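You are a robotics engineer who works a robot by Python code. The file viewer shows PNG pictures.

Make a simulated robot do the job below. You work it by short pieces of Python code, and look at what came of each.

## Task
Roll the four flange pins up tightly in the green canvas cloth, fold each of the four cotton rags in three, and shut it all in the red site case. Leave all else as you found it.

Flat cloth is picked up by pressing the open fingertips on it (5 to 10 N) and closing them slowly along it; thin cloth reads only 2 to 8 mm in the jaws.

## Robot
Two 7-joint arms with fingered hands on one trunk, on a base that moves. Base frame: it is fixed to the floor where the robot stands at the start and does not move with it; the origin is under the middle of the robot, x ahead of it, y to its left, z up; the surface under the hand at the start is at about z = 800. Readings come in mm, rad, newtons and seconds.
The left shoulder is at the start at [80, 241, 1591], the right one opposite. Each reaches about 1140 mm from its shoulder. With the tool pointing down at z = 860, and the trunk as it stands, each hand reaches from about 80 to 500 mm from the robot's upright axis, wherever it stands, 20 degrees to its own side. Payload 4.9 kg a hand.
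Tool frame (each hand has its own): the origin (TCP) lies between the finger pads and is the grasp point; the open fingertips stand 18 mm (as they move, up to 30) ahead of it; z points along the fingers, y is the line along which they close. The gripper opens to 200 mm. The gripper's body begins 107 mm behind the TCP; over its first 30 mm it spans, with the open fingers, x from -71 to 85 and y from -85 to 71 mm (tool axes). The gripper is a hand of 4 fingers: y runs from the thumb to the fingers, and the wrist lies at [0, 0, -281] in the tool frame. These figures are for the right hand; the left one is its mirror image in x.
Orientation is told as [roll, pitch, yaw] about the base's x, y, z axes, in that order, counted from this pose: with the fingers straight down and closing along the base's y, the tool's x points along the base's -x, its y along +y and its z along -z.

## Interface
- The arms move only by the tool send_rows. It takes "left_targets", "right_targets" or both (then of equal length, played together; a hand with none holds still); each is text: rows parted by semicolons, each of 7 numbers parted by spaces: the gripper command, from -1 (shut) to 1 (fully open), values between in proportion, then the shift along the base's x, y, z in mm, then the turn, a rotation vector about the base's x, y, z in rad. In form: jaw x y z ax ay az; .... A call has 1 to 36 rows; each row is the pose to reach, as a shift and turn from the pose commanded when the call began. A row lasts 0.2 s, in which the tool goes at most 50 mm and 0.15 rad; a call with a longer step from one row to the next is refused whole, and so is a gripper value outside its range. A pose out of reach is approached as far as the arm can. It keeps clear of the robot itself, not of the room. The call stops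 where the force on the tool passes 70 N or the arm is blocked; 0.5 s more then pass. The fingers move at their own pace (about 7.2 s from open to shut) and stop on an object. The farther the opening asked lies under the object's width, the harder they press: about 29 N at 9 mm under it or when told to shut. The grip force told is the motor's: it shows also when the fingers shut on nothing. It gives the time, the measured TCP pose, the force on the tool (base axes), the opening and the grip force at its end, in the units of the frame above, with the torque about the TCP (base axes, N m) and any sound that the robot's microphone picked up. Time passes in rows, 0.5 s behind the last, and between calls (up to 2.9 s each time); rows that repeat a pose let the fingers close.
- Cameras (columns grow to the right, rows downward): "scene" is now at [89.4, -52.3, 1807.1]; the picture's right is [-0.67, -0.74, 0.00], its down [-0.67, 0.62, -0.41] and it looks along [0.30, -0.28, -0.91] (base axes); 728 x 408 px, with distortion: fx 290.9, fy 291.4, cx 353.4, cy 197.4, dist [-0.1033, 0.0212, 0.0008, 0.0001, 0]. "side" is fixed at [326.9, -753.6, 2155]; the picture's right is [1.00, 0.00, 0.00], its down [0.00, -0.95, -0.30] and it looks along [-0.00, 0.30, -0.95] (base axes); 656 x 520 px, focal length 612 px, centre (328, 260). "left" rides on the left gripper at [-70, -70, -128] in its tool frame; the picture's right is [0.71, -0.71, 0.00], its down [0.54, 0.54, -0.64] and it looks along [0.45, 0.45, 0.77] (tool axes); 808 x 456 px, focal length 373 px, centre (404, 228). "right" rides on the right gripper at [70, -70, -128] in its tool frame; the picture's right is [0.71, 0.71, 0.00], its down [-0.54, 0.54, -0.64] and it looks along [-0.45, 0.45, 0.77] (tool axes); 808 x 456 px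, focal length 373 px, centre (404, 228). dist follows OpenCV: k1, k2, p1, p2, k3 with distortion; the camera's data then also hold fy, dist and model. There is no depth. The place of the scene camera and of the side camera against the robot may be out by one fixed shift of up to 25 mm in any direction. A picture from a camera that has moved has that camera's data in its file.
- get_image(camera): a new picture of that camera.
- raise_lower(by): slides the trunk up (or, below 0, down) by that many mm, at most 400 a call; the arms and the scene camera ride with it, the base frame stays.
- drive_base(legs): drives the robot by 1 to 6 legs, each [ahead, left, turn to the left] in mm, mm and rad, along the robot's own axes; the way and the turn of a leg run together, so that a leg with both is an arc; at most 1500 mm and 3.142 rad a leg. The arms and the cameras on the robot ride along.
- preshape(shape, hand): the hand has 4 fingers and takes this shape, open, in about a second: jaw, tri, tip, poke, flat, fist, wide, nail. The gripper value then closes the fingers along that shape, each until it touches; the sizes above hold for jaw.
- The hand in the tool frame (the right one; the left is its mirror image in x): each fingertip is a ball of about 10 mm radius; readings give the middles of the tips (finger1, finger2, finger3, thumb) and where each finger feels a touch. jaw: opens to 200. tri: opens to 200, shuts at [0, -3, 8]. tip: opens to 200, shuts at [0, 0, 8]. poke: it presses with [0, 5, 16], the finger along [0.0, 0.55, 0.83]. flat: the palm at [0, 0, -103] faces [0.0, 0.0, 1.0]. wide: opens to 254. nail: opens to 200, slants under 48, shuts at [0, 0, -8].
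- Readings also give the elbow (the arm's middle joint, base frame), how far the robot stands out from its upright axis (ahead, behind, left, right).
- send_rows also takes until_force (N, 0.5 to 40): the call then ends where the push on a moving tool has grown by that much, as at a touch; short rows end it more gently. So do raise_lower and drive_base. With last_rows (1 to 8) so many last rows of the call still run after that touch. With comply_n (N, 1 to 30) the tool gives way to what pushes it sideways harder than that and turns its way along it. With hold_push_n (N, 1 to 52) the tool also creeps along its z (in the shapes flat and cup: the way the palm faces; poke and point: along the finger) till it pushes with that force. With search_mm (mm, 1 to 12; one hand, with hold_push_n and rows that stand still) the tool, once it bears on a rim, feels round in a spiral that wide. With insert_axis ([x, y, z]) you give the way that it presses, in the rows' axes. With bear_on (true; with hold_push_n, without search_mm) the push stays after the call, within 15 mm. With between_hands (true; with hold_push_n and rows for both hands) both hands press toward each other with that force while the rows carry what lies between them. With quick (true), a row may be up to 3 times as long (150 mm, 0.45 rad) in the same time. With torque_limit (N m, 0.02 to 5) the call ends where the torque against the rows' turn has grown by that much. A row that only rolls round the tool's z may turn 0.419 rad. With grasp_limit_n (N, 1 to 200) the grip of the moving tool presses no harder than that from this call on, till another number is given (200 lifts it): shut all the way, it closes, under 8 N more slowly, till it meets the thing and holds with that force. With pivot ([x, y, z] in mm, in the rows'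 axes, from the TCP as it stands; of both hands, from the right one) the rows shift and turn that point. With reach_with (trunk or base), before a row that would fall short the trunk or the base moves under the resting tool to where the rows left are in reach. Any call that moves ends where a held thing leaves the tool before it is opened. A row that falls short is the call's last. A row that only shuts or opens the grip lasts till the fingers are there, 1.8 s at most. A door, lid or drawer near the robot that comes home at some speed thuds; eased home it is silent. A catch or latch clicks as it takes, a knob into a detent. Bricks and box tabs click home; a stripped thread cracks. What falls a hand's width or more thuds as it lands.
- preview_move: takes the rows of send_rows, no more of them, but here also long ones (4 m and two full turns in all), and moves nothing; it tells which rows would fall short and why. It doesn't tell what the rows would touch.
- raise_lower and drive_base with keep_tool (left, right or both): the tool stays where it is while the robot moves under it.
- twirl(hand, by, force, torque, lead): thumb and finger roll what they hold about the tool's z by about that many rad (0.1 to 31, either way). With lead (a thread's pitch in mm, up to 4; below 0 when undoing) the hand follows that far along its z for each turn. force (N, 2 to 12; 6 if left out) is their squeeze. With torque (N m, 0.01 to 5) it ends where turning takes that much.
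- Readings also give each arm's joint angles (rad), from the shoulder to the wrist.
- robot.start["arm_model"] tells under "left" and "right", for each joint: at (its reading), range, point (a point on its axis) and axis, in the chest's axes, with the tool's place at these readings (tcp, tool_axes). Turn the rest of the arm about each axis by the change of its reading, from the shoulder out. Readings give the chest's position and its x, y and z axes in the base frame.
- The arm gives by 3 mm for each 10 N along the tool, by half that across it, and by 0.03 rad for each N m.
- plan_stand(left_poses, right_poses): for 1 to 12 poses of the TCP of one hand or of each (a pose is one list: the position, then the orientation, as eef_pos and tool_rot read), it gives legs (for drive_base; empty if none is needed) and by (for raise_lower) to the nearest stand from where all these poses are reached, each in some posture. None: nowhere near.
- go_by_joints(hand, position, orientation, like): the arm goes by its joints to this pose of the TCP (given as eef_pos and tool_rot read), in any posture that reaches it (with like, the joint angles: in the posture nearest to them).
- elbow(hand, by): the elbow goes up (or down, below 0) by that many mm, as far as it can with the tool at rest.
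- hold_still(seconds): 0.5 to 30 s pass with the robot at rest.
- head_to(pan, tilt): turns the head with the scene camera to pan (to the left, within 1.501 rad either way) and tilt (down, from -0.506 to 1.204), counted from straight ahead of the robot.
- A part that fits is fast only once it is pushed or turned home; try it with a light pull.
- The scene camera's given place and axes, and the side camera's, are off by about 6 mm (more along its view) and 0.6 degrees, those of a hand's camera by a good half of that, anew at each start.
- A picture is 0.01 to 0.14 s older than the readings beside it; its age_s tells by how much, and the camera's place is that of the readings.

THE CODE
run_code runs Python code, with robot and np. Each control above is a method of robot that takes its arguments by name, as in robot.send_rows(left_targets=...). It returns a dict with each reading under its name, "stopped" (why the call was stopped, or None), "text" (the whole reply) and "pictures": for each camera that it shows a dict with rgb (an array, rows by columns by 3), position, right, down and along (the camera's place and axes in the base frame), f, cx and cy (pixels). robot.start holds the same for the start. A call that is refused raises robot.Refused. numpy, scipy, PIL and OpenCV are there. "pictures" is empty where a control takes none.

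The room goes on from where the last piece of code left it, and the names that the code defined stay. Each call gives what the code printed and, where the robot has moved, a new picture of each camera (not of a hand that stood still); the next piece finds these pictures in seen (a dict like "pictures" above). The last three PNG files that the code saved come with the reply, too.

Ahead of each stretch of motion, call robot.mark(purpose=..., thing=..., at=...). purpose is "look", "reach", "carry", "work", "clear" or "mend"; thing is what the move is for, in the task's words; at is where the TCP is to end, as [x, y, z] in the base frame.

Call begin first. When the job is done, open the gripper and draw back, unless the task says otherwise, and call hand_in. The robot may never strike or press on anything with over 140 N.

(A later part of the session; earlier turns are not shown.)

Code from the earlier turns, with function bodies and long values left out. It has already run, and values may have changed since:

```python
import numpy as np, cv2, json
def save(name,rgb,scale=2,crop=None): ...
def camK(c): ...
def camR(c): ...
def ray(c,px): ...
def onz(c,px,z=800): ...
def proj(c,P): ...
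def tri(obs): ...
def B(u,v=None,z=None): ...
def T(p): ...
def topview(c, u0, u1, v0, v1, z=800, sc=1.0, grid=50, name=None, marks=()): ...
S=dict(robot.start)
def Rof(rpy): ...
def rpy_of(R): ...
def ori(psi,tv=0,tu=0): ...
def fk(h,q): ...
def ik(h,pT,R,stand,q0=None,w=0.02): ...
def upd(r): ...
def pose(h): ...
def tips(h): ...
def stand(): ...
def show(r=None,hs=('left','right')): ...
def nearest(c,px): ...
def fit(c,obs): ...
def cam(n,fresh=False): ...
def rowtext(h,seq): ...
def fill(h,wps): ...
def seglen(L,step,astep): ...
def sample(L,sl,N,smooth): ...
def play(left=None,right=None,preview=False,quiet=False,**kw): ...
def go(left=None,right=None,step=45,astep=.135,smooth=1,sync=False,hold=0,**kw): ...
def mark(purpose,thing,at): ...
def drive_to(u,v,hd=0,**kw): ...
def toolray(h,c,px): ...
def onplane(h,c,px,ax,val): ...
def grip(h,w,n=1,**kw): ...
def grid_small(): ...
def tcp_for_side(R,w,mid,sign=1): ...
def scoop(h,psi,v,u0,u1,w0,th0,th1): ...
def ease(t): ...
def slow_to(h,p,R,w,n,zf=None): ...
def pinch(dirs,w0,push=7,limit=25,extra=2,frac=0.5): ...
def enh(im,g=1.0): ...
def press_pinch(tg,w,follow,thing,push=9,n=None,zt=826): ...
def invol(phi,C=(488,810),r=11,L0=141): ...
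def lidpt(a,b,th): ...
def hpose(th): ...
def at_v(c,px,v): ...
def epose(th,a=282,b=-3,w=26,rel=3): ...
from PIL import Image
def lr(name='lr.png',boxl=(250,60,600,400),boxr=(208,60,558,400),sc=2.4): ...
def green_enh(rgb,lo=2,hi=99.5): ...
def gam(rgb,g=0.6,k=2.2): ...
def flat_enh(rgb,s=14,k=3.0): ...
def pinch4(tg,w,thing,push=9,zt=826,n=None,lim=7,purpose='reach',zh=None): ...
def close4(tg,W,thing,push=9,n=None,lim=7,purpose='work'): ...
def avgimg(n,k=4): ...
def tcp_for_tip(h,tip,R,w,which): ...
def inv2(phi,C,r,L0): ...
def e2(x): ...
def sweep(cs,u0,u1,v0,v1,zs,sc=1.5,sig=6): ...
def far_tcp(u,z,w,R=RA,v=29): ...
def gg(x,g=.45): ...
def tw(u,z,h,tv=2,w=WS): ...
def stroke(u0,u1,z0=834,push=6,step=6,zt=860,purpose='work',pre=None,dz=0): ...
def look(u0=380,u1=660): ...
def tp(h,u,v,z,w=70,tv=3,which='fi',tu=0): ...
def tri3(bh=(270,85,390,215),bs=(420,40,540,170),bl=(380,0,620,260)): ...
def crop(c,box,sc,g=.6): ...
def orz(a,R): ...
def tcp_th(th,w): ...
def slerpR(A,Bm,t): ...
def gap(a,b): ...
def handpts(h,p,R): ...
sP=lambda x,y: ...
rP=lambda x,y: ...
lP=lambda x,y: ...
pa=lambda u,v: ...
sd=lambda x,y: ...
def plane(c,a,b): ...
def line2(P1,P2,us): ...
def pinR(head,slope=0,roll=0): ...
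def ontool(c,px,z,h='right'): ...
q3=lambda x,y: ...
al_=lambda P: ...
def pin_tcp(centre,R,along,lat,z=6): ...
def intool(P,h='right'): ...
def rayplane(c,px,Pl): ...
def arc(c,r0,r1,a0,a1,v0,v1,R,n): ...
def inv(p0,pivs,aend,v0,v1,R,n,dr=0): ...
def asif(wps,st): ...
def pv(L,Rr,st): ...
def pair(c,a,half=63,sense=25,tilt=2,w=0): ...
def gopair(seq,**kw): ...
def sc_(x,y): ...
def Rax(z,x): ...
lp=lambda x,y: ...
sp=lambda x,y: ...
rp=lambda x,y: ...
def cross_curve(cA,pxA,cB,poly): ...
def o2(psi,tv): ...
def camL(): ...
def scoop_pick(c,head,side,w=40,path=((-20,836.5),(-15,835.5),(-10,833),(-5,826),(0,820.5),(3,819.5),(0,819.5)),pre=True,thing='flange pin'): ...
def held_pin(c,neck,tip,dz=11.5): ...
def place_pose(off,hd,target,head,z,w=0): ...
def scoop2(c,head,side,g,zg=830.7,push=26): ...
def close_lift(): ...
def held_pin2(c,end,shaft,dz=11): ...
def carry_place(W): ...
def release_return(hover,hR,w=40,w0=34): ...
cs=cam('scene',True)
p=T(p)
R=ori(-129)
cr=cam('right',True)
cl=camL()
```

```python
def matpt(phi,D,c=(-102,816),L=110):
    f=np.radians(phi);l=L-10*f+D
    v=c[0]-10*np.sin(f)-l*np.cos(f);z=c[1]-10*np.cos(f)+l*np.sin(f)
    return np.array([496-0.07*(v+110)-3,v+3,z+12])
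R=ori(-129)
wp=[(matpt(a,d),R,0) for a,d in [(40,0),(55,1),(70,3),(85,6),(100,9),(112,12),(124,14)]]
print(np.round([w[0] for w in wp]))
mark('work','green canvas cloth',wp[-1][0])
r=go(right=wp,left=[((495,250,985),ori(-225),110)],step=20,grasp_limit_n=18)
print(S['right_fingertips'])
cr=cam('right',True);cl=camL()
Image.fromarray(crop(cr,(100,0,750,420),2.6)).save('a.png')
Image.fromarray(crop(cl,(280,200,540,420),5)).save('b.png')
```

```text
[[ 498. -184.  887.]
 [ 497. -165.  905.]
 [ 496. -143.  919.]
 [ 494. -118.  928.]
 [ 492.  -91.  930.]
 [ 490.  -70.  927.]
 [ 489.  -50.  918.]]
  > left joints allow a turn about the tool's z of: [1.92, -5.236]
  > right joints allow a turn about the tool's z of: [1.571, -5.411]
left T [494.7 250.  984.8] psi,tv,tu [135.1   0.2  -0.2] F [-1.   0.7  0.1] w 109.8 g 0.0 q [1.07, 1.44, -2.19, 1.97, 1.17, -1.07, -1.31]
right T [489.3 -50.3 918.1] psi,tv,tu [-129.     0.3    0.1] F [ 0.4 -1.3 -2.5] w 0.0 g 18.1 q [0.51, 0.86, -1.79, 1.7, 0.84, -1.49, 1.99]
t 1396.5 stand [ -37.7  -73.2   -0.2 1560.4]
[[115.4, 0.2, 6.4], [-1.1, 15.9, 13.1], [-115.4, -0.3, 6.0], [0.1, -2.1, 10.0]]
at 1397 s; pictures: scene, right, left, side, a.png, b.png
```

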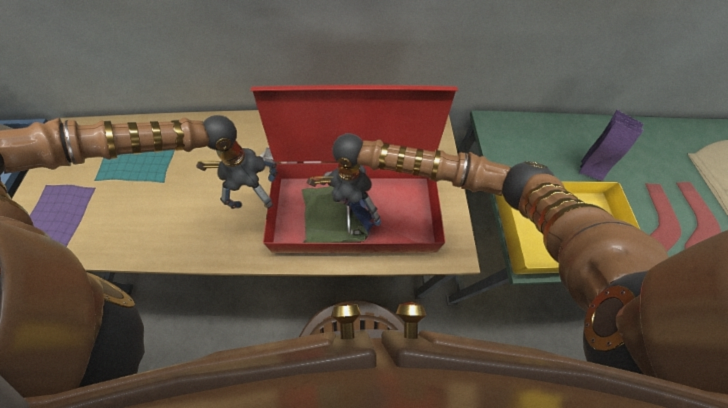

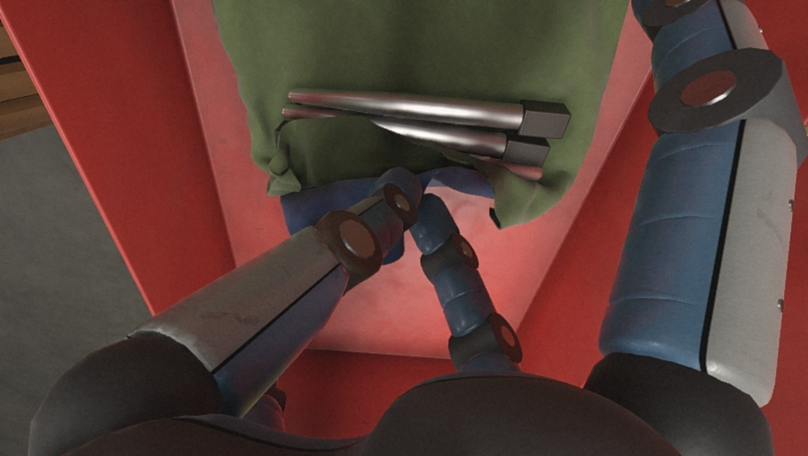

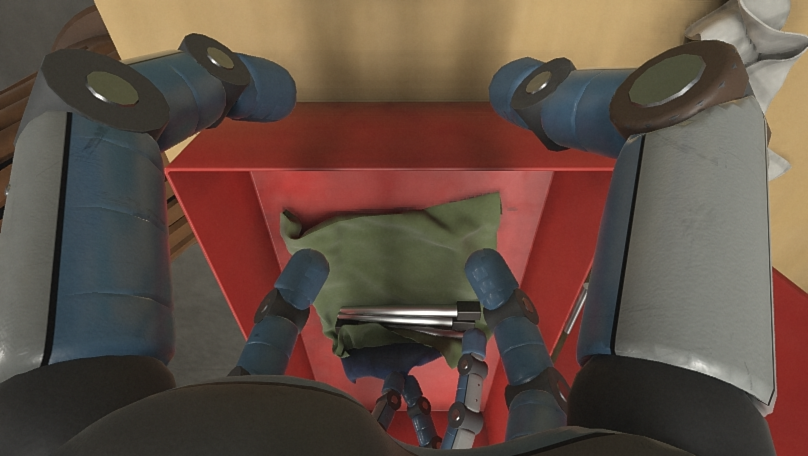

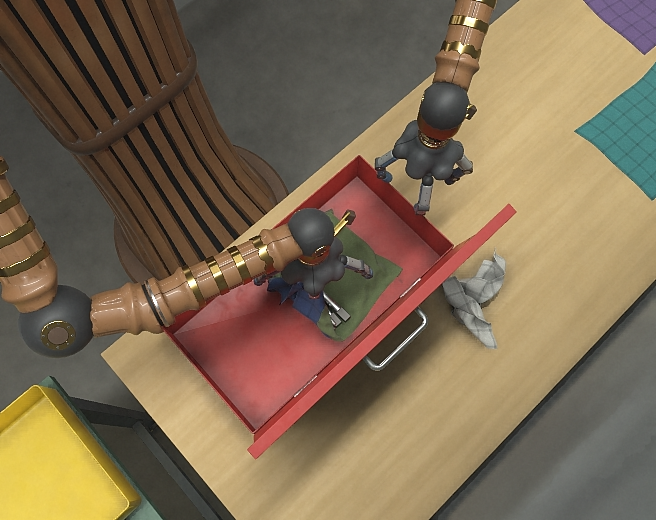

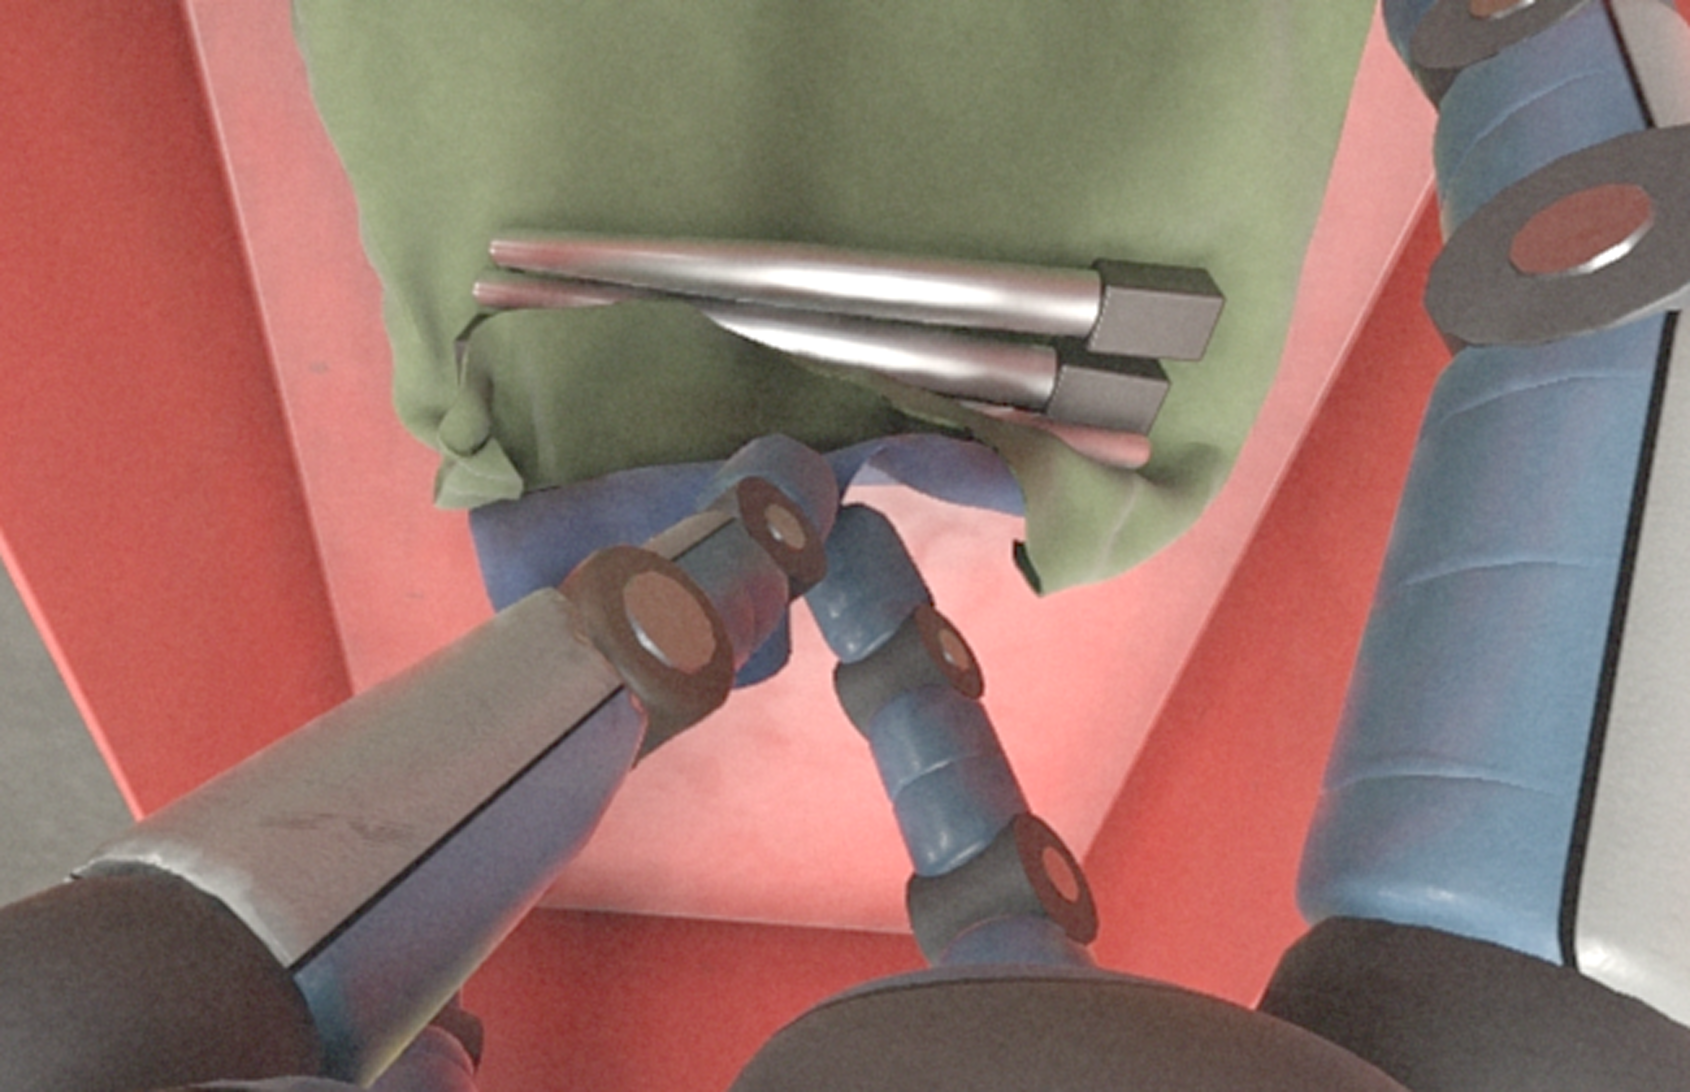

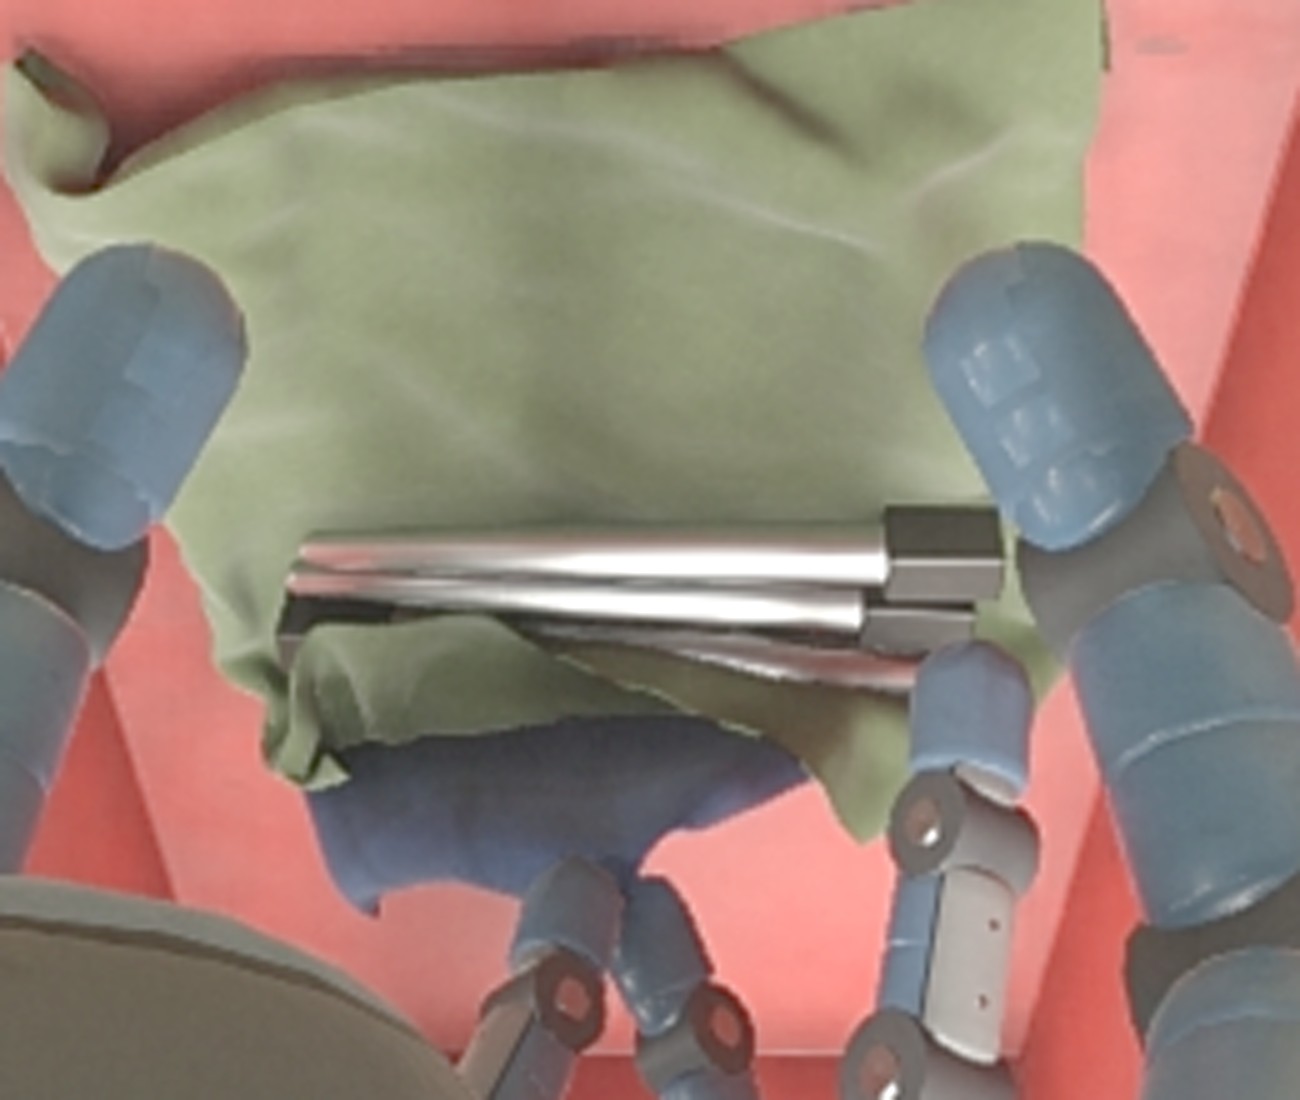

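```python
cr=avgimg('right',3);cd=avgimg('side',3)
t=topview(cr,350,650,-200,60,z=818,sc=3.6,grid=20)
t2=topview(cd,350,650,-200,60,z=818,sc=3.6,grid=20)
Image.fromarray(gg(np.hstack([t,t2]),.55)).save('a.png')
```

```text
at 1397 s; pictures: a.png
```

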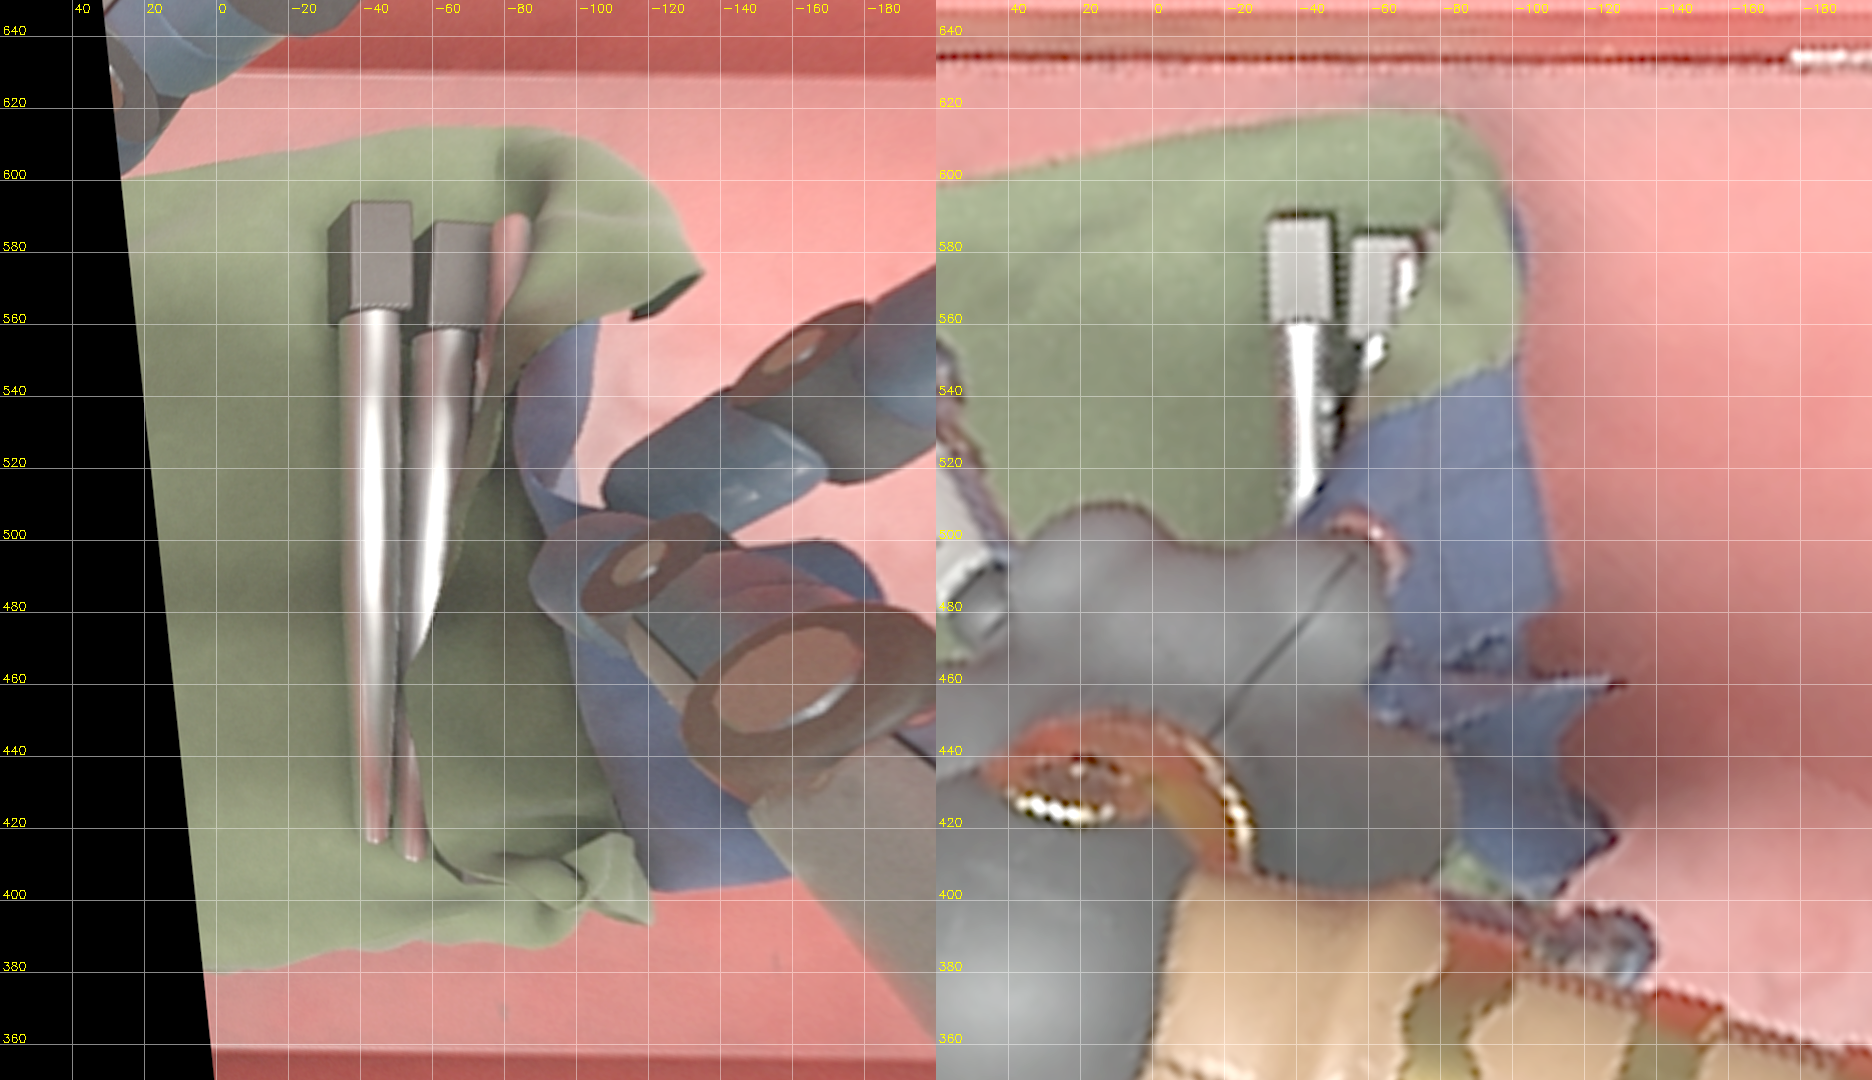

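```python
R=ori(-129)
wp=[((491,-32,907),R,0),((492,-15,891),R,0),((492,-3,874),R,0),((492,2,864),R,0)]
mark('work','green canvas cloth',wp[-1][0])
r=go(right=wp,left=[((495,272,985),ori(-225),110)],step=15,grasp_limit_n=20)
print(S['right_fingertips'])
def look2(br=(100,0,750,420),bl=(280,200,540,420)):
    global cr,cl,cd,cs
    cr=avgimg('right',2);cl=camL();cd=avgimg('side',3)
    Image.fromarray(crop(cr,br,2.6)).save('a.png')
    Image.fromarray(crop(cl,bl,5)).save('b.png')
look2()
```

```text
> left joints allow a turn about the tool's z of: [1.745, -5.411]
  > right joints allow a turn about the tool's z of: [1.396, -5.236]
left T [495.2 272.  984.8] psi,tv,tu [135.   -0.2   0.2] F [-1.6 -0.3  0.4] w 109.8 g 0.0 q [1.1, 1.46, -2.2, 1.97, 1.17, -1.06, -1.34]
right T [491.6   1.9 864.7] psi,tv,tu [-129.    0.   -0.] F [-0.5 -1.6  0.2] w 0.0 g 20.2 q [0.34, 0.8, -1.74, 1.5, 0.8, -1.4, 1.99]
t 1398.6 stand [ -37.7  -73.2   -0.2 1560.5]
[[115.4, 0.2, 6.4], [-1.1, 15.9, 13.1], [-115.4, -0.3, 6.0], [0.5, -2.0, 9.0]]
at 1399 s; pictures: scene, right, left, side, a.png, b.png
```

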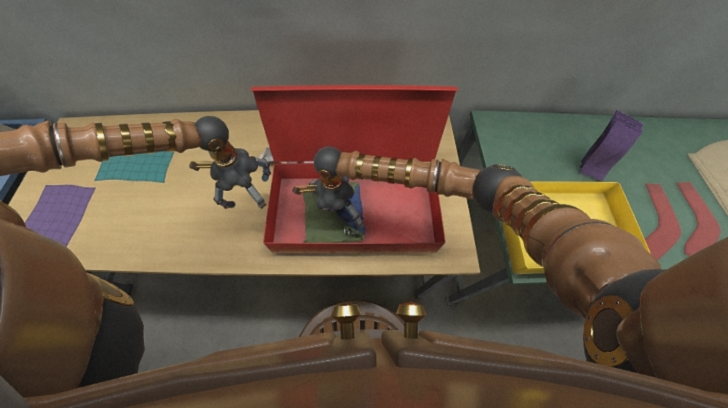

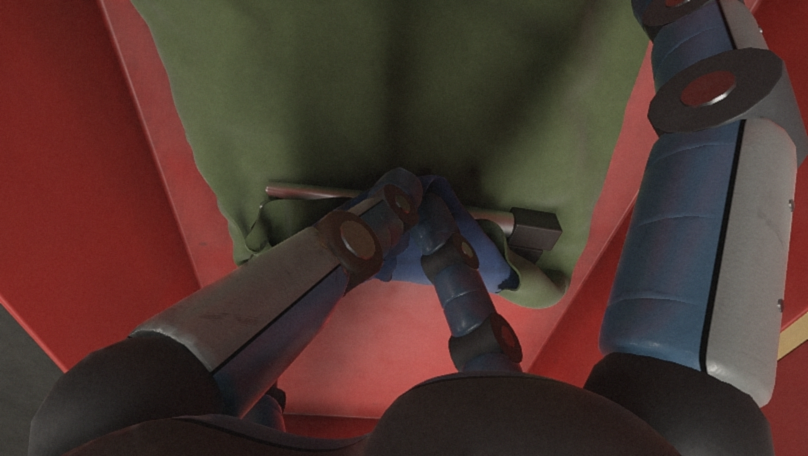

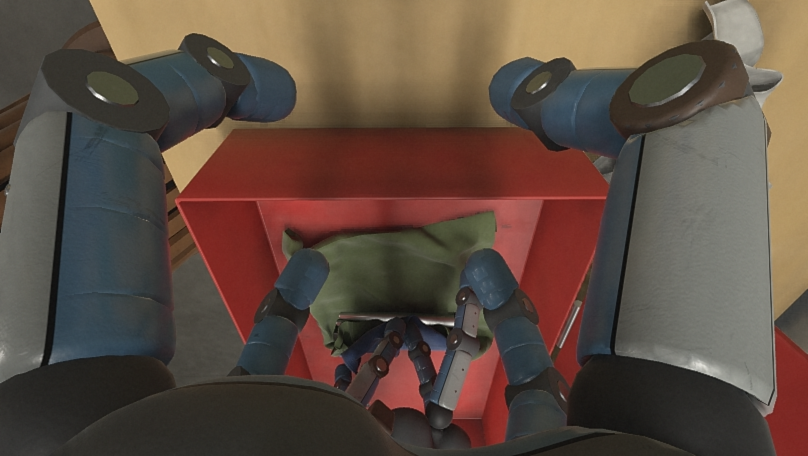

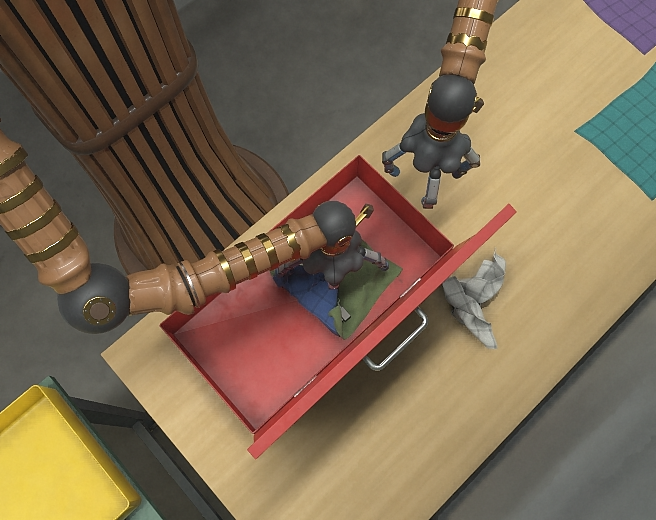

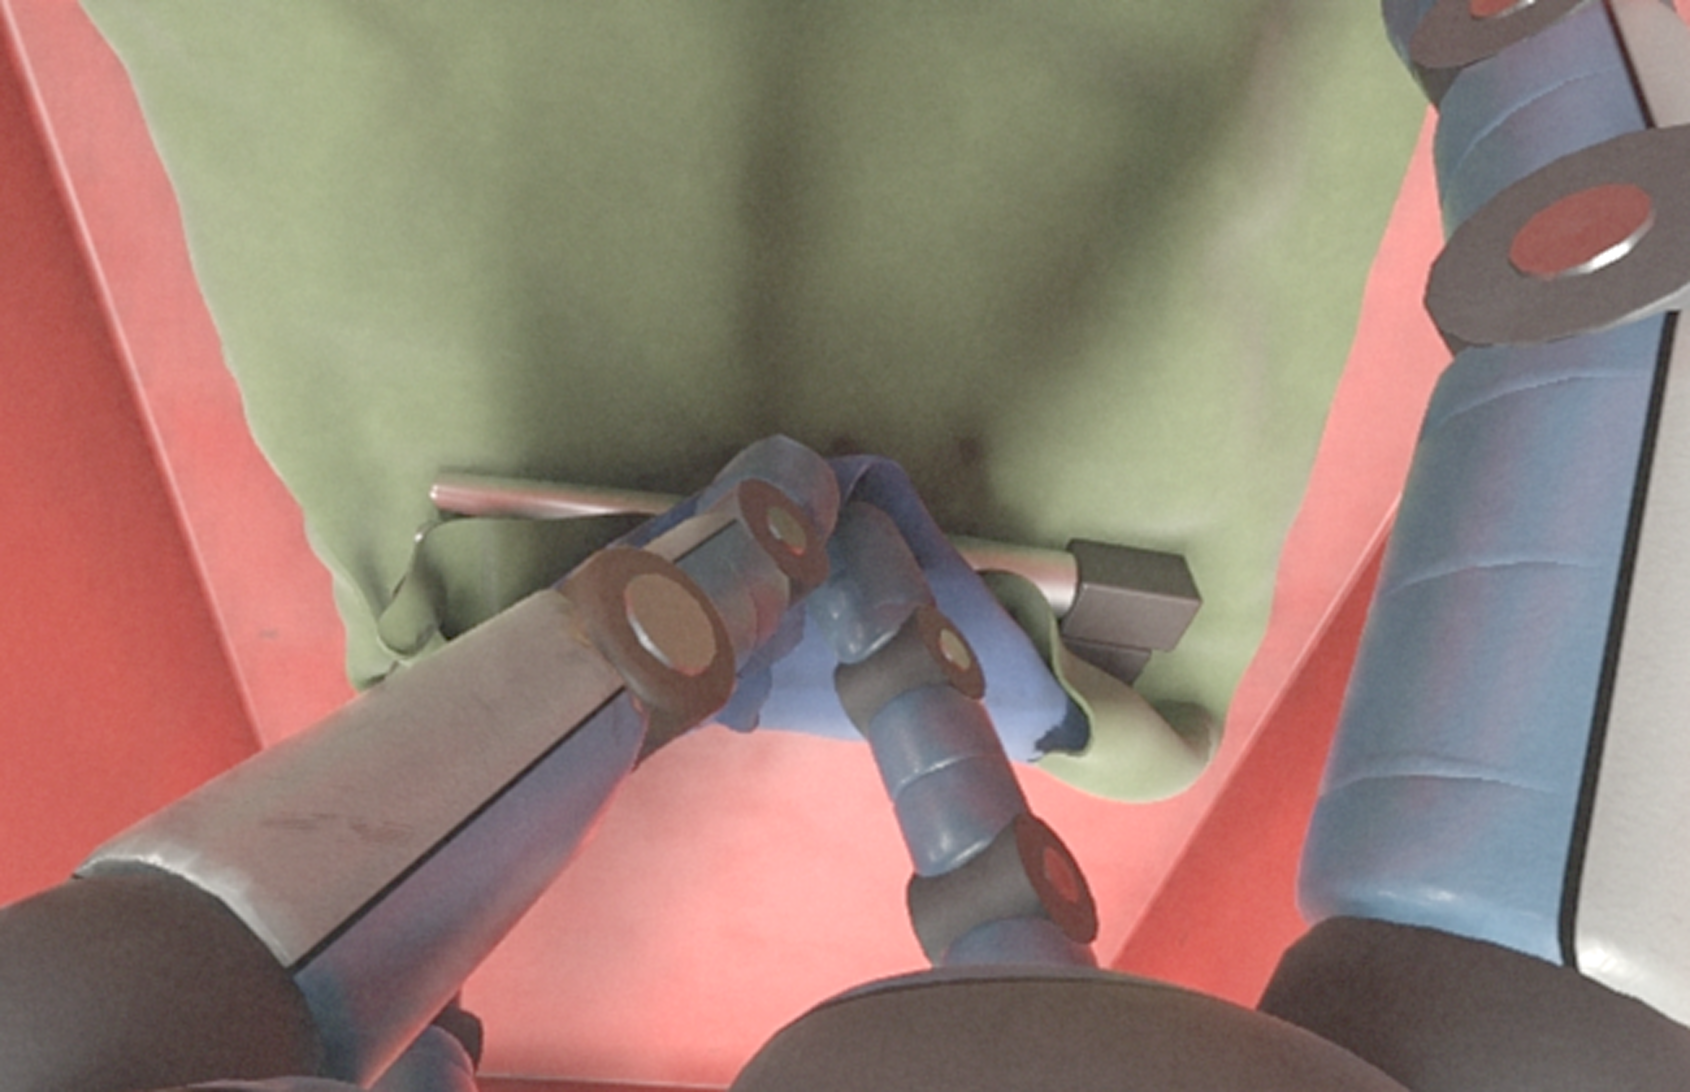

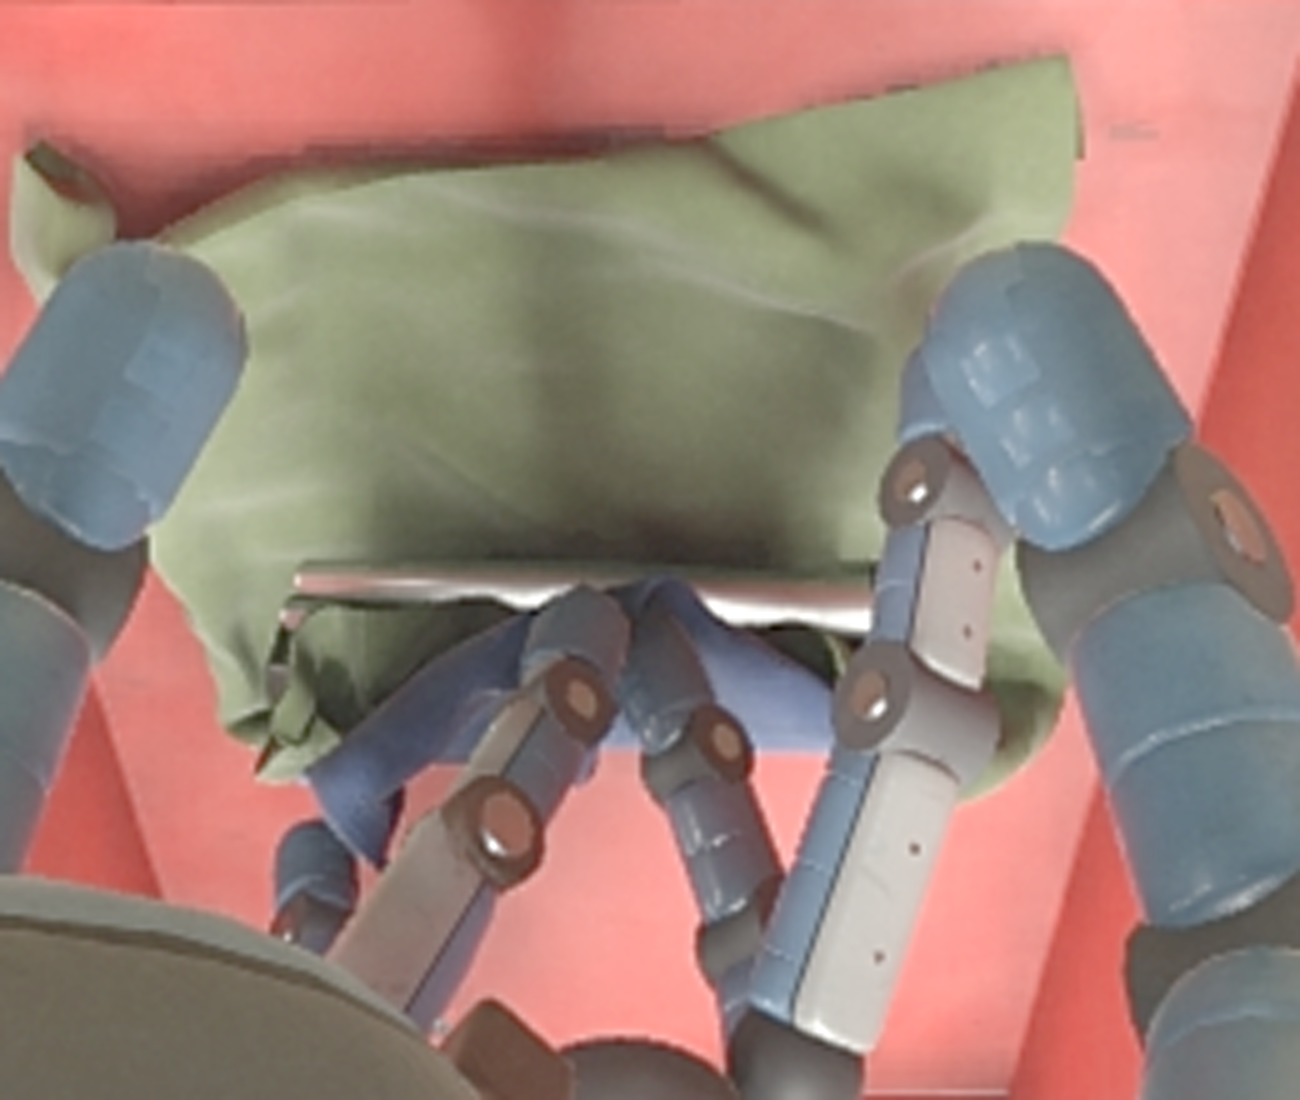

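```python
cd=avgimg('side',6);cs=avgimg('scene',6)
t=topview(cr,350,650,-160,100,z=825,sc=3.6,grid=20)
t2=topview(cd,350,650,-160,100,z=825,sc=3.6,grid=20)
Image.fromarray(gg(np.hstack([t,t2]),.55)).save('a.png')
t=topview(cs,350,650,-160,140,z=820,sc=3,grid=20);Image.fromarray(gg(t,.55)).save('b.png')
```

```text
at 1399 s; pictures: a.png, b.png
```

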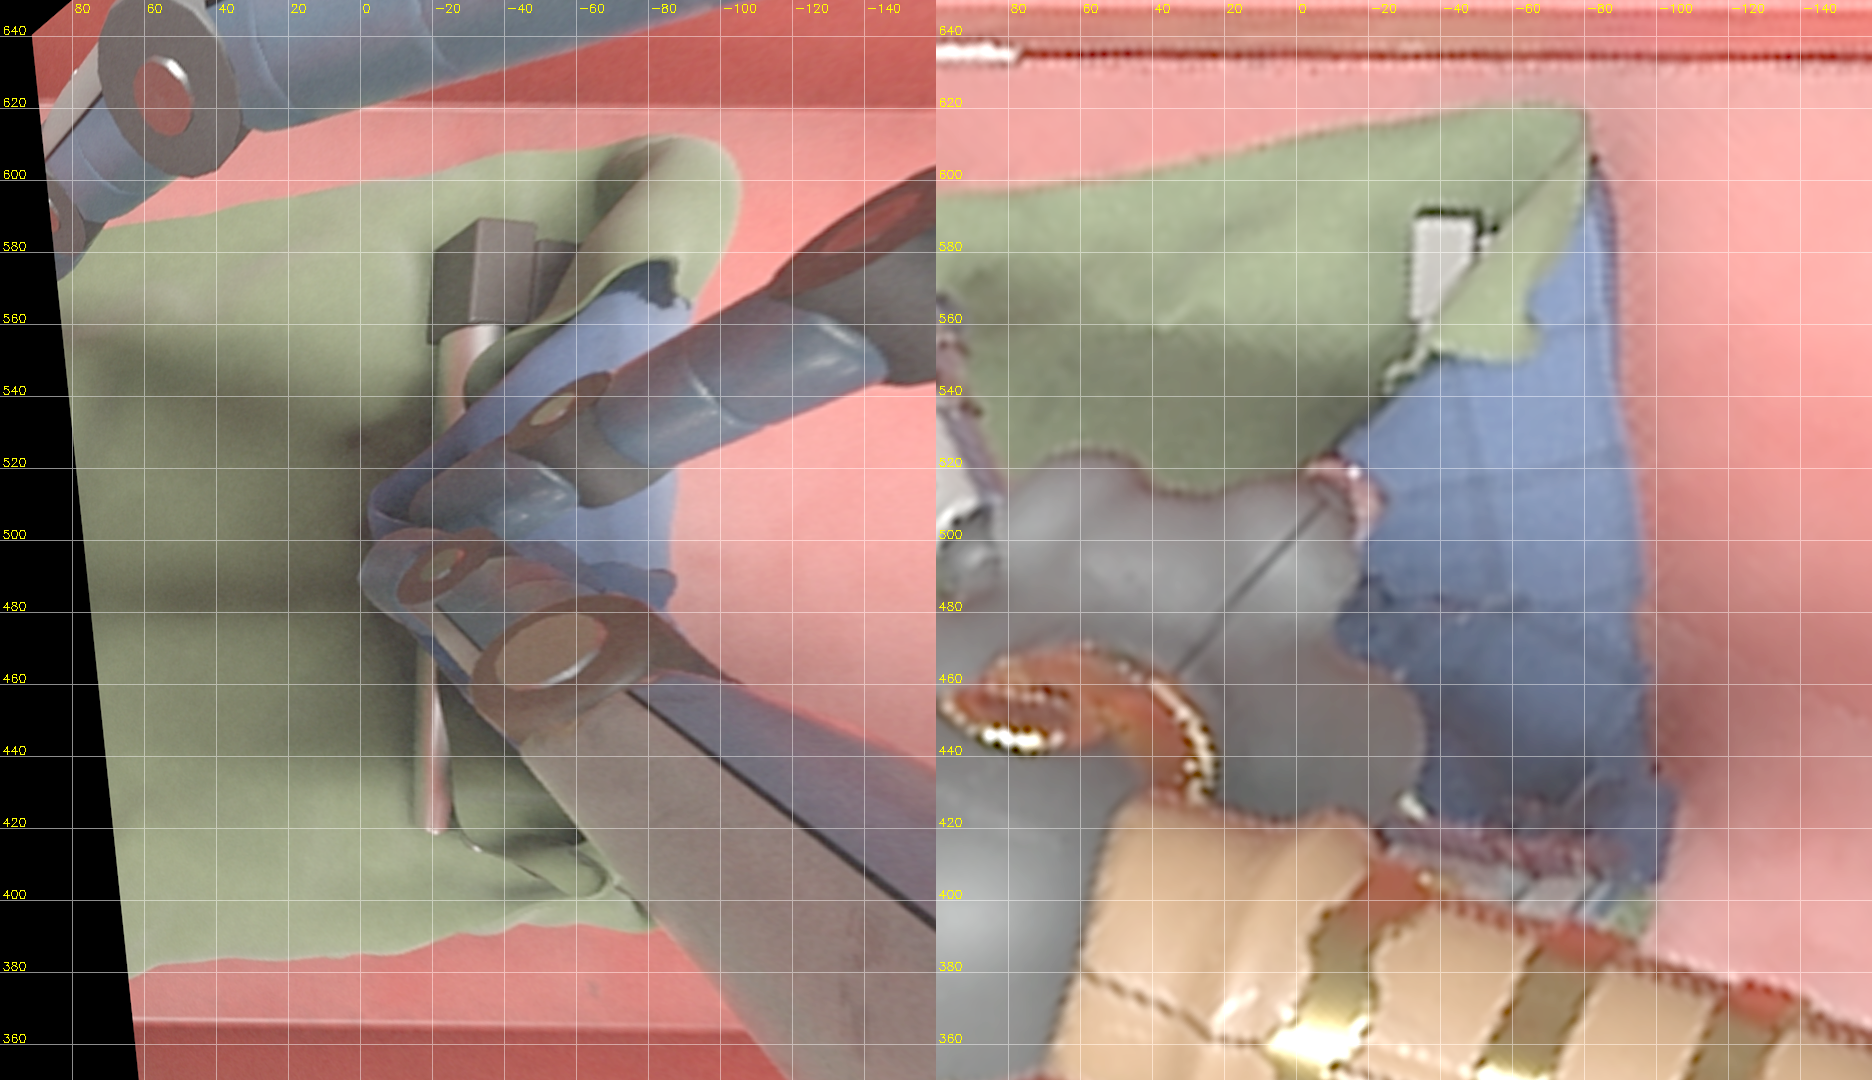

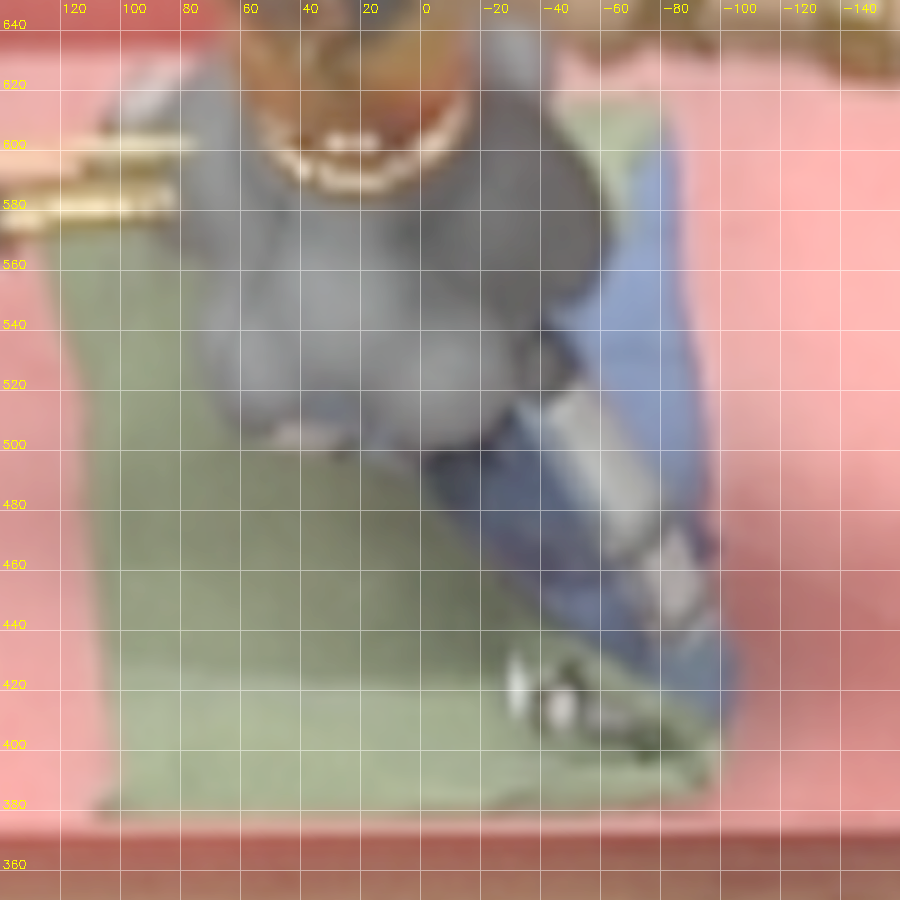

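```python
R=ori(-129)
wp=[((493,18,865),R,0),((494,34,868),R,0)]
mark('work','green canvas cloth',wp[-1][0])
r=go(right=wp,step=10,grasp_limit_n=22)
print(S['right_fingertips'])
look2(br=(150,100,700,420))
t=topview(cr,350,650,-140,120,z=825,sc=3.6,grid=20)
t2=topview(cd,350,650,-140,120,z=825,sc=3.6,grid=20)
Image.fromarray(gg(np.hstack([t,t2]),.55)).save('c.png')
```

```text
> right joints allow a turn about the tool's z of: [1.396, -5.236]
right T [494.4  34.3 867.6] psi,tv,tu [-129.    -0.2    0. ] F [-0.9 -1.4 -2.3] w 0.0 g 22.2 q [0.24, 0.81, -1.69, 1.45, 0.82, -1.4, 2.01]
t 1400.2 stand [ -37.7  -73.2   -0.2 1560.3]
[[115.4, 0.2, 6.4], [-1.1, 15.9, 13.1], [-115.4, -0.3, 6.0], [-0.1, -1.7, 10.4]]
at 1400 s; pictures: scene, right, side, a.png, b.png, c.png
```

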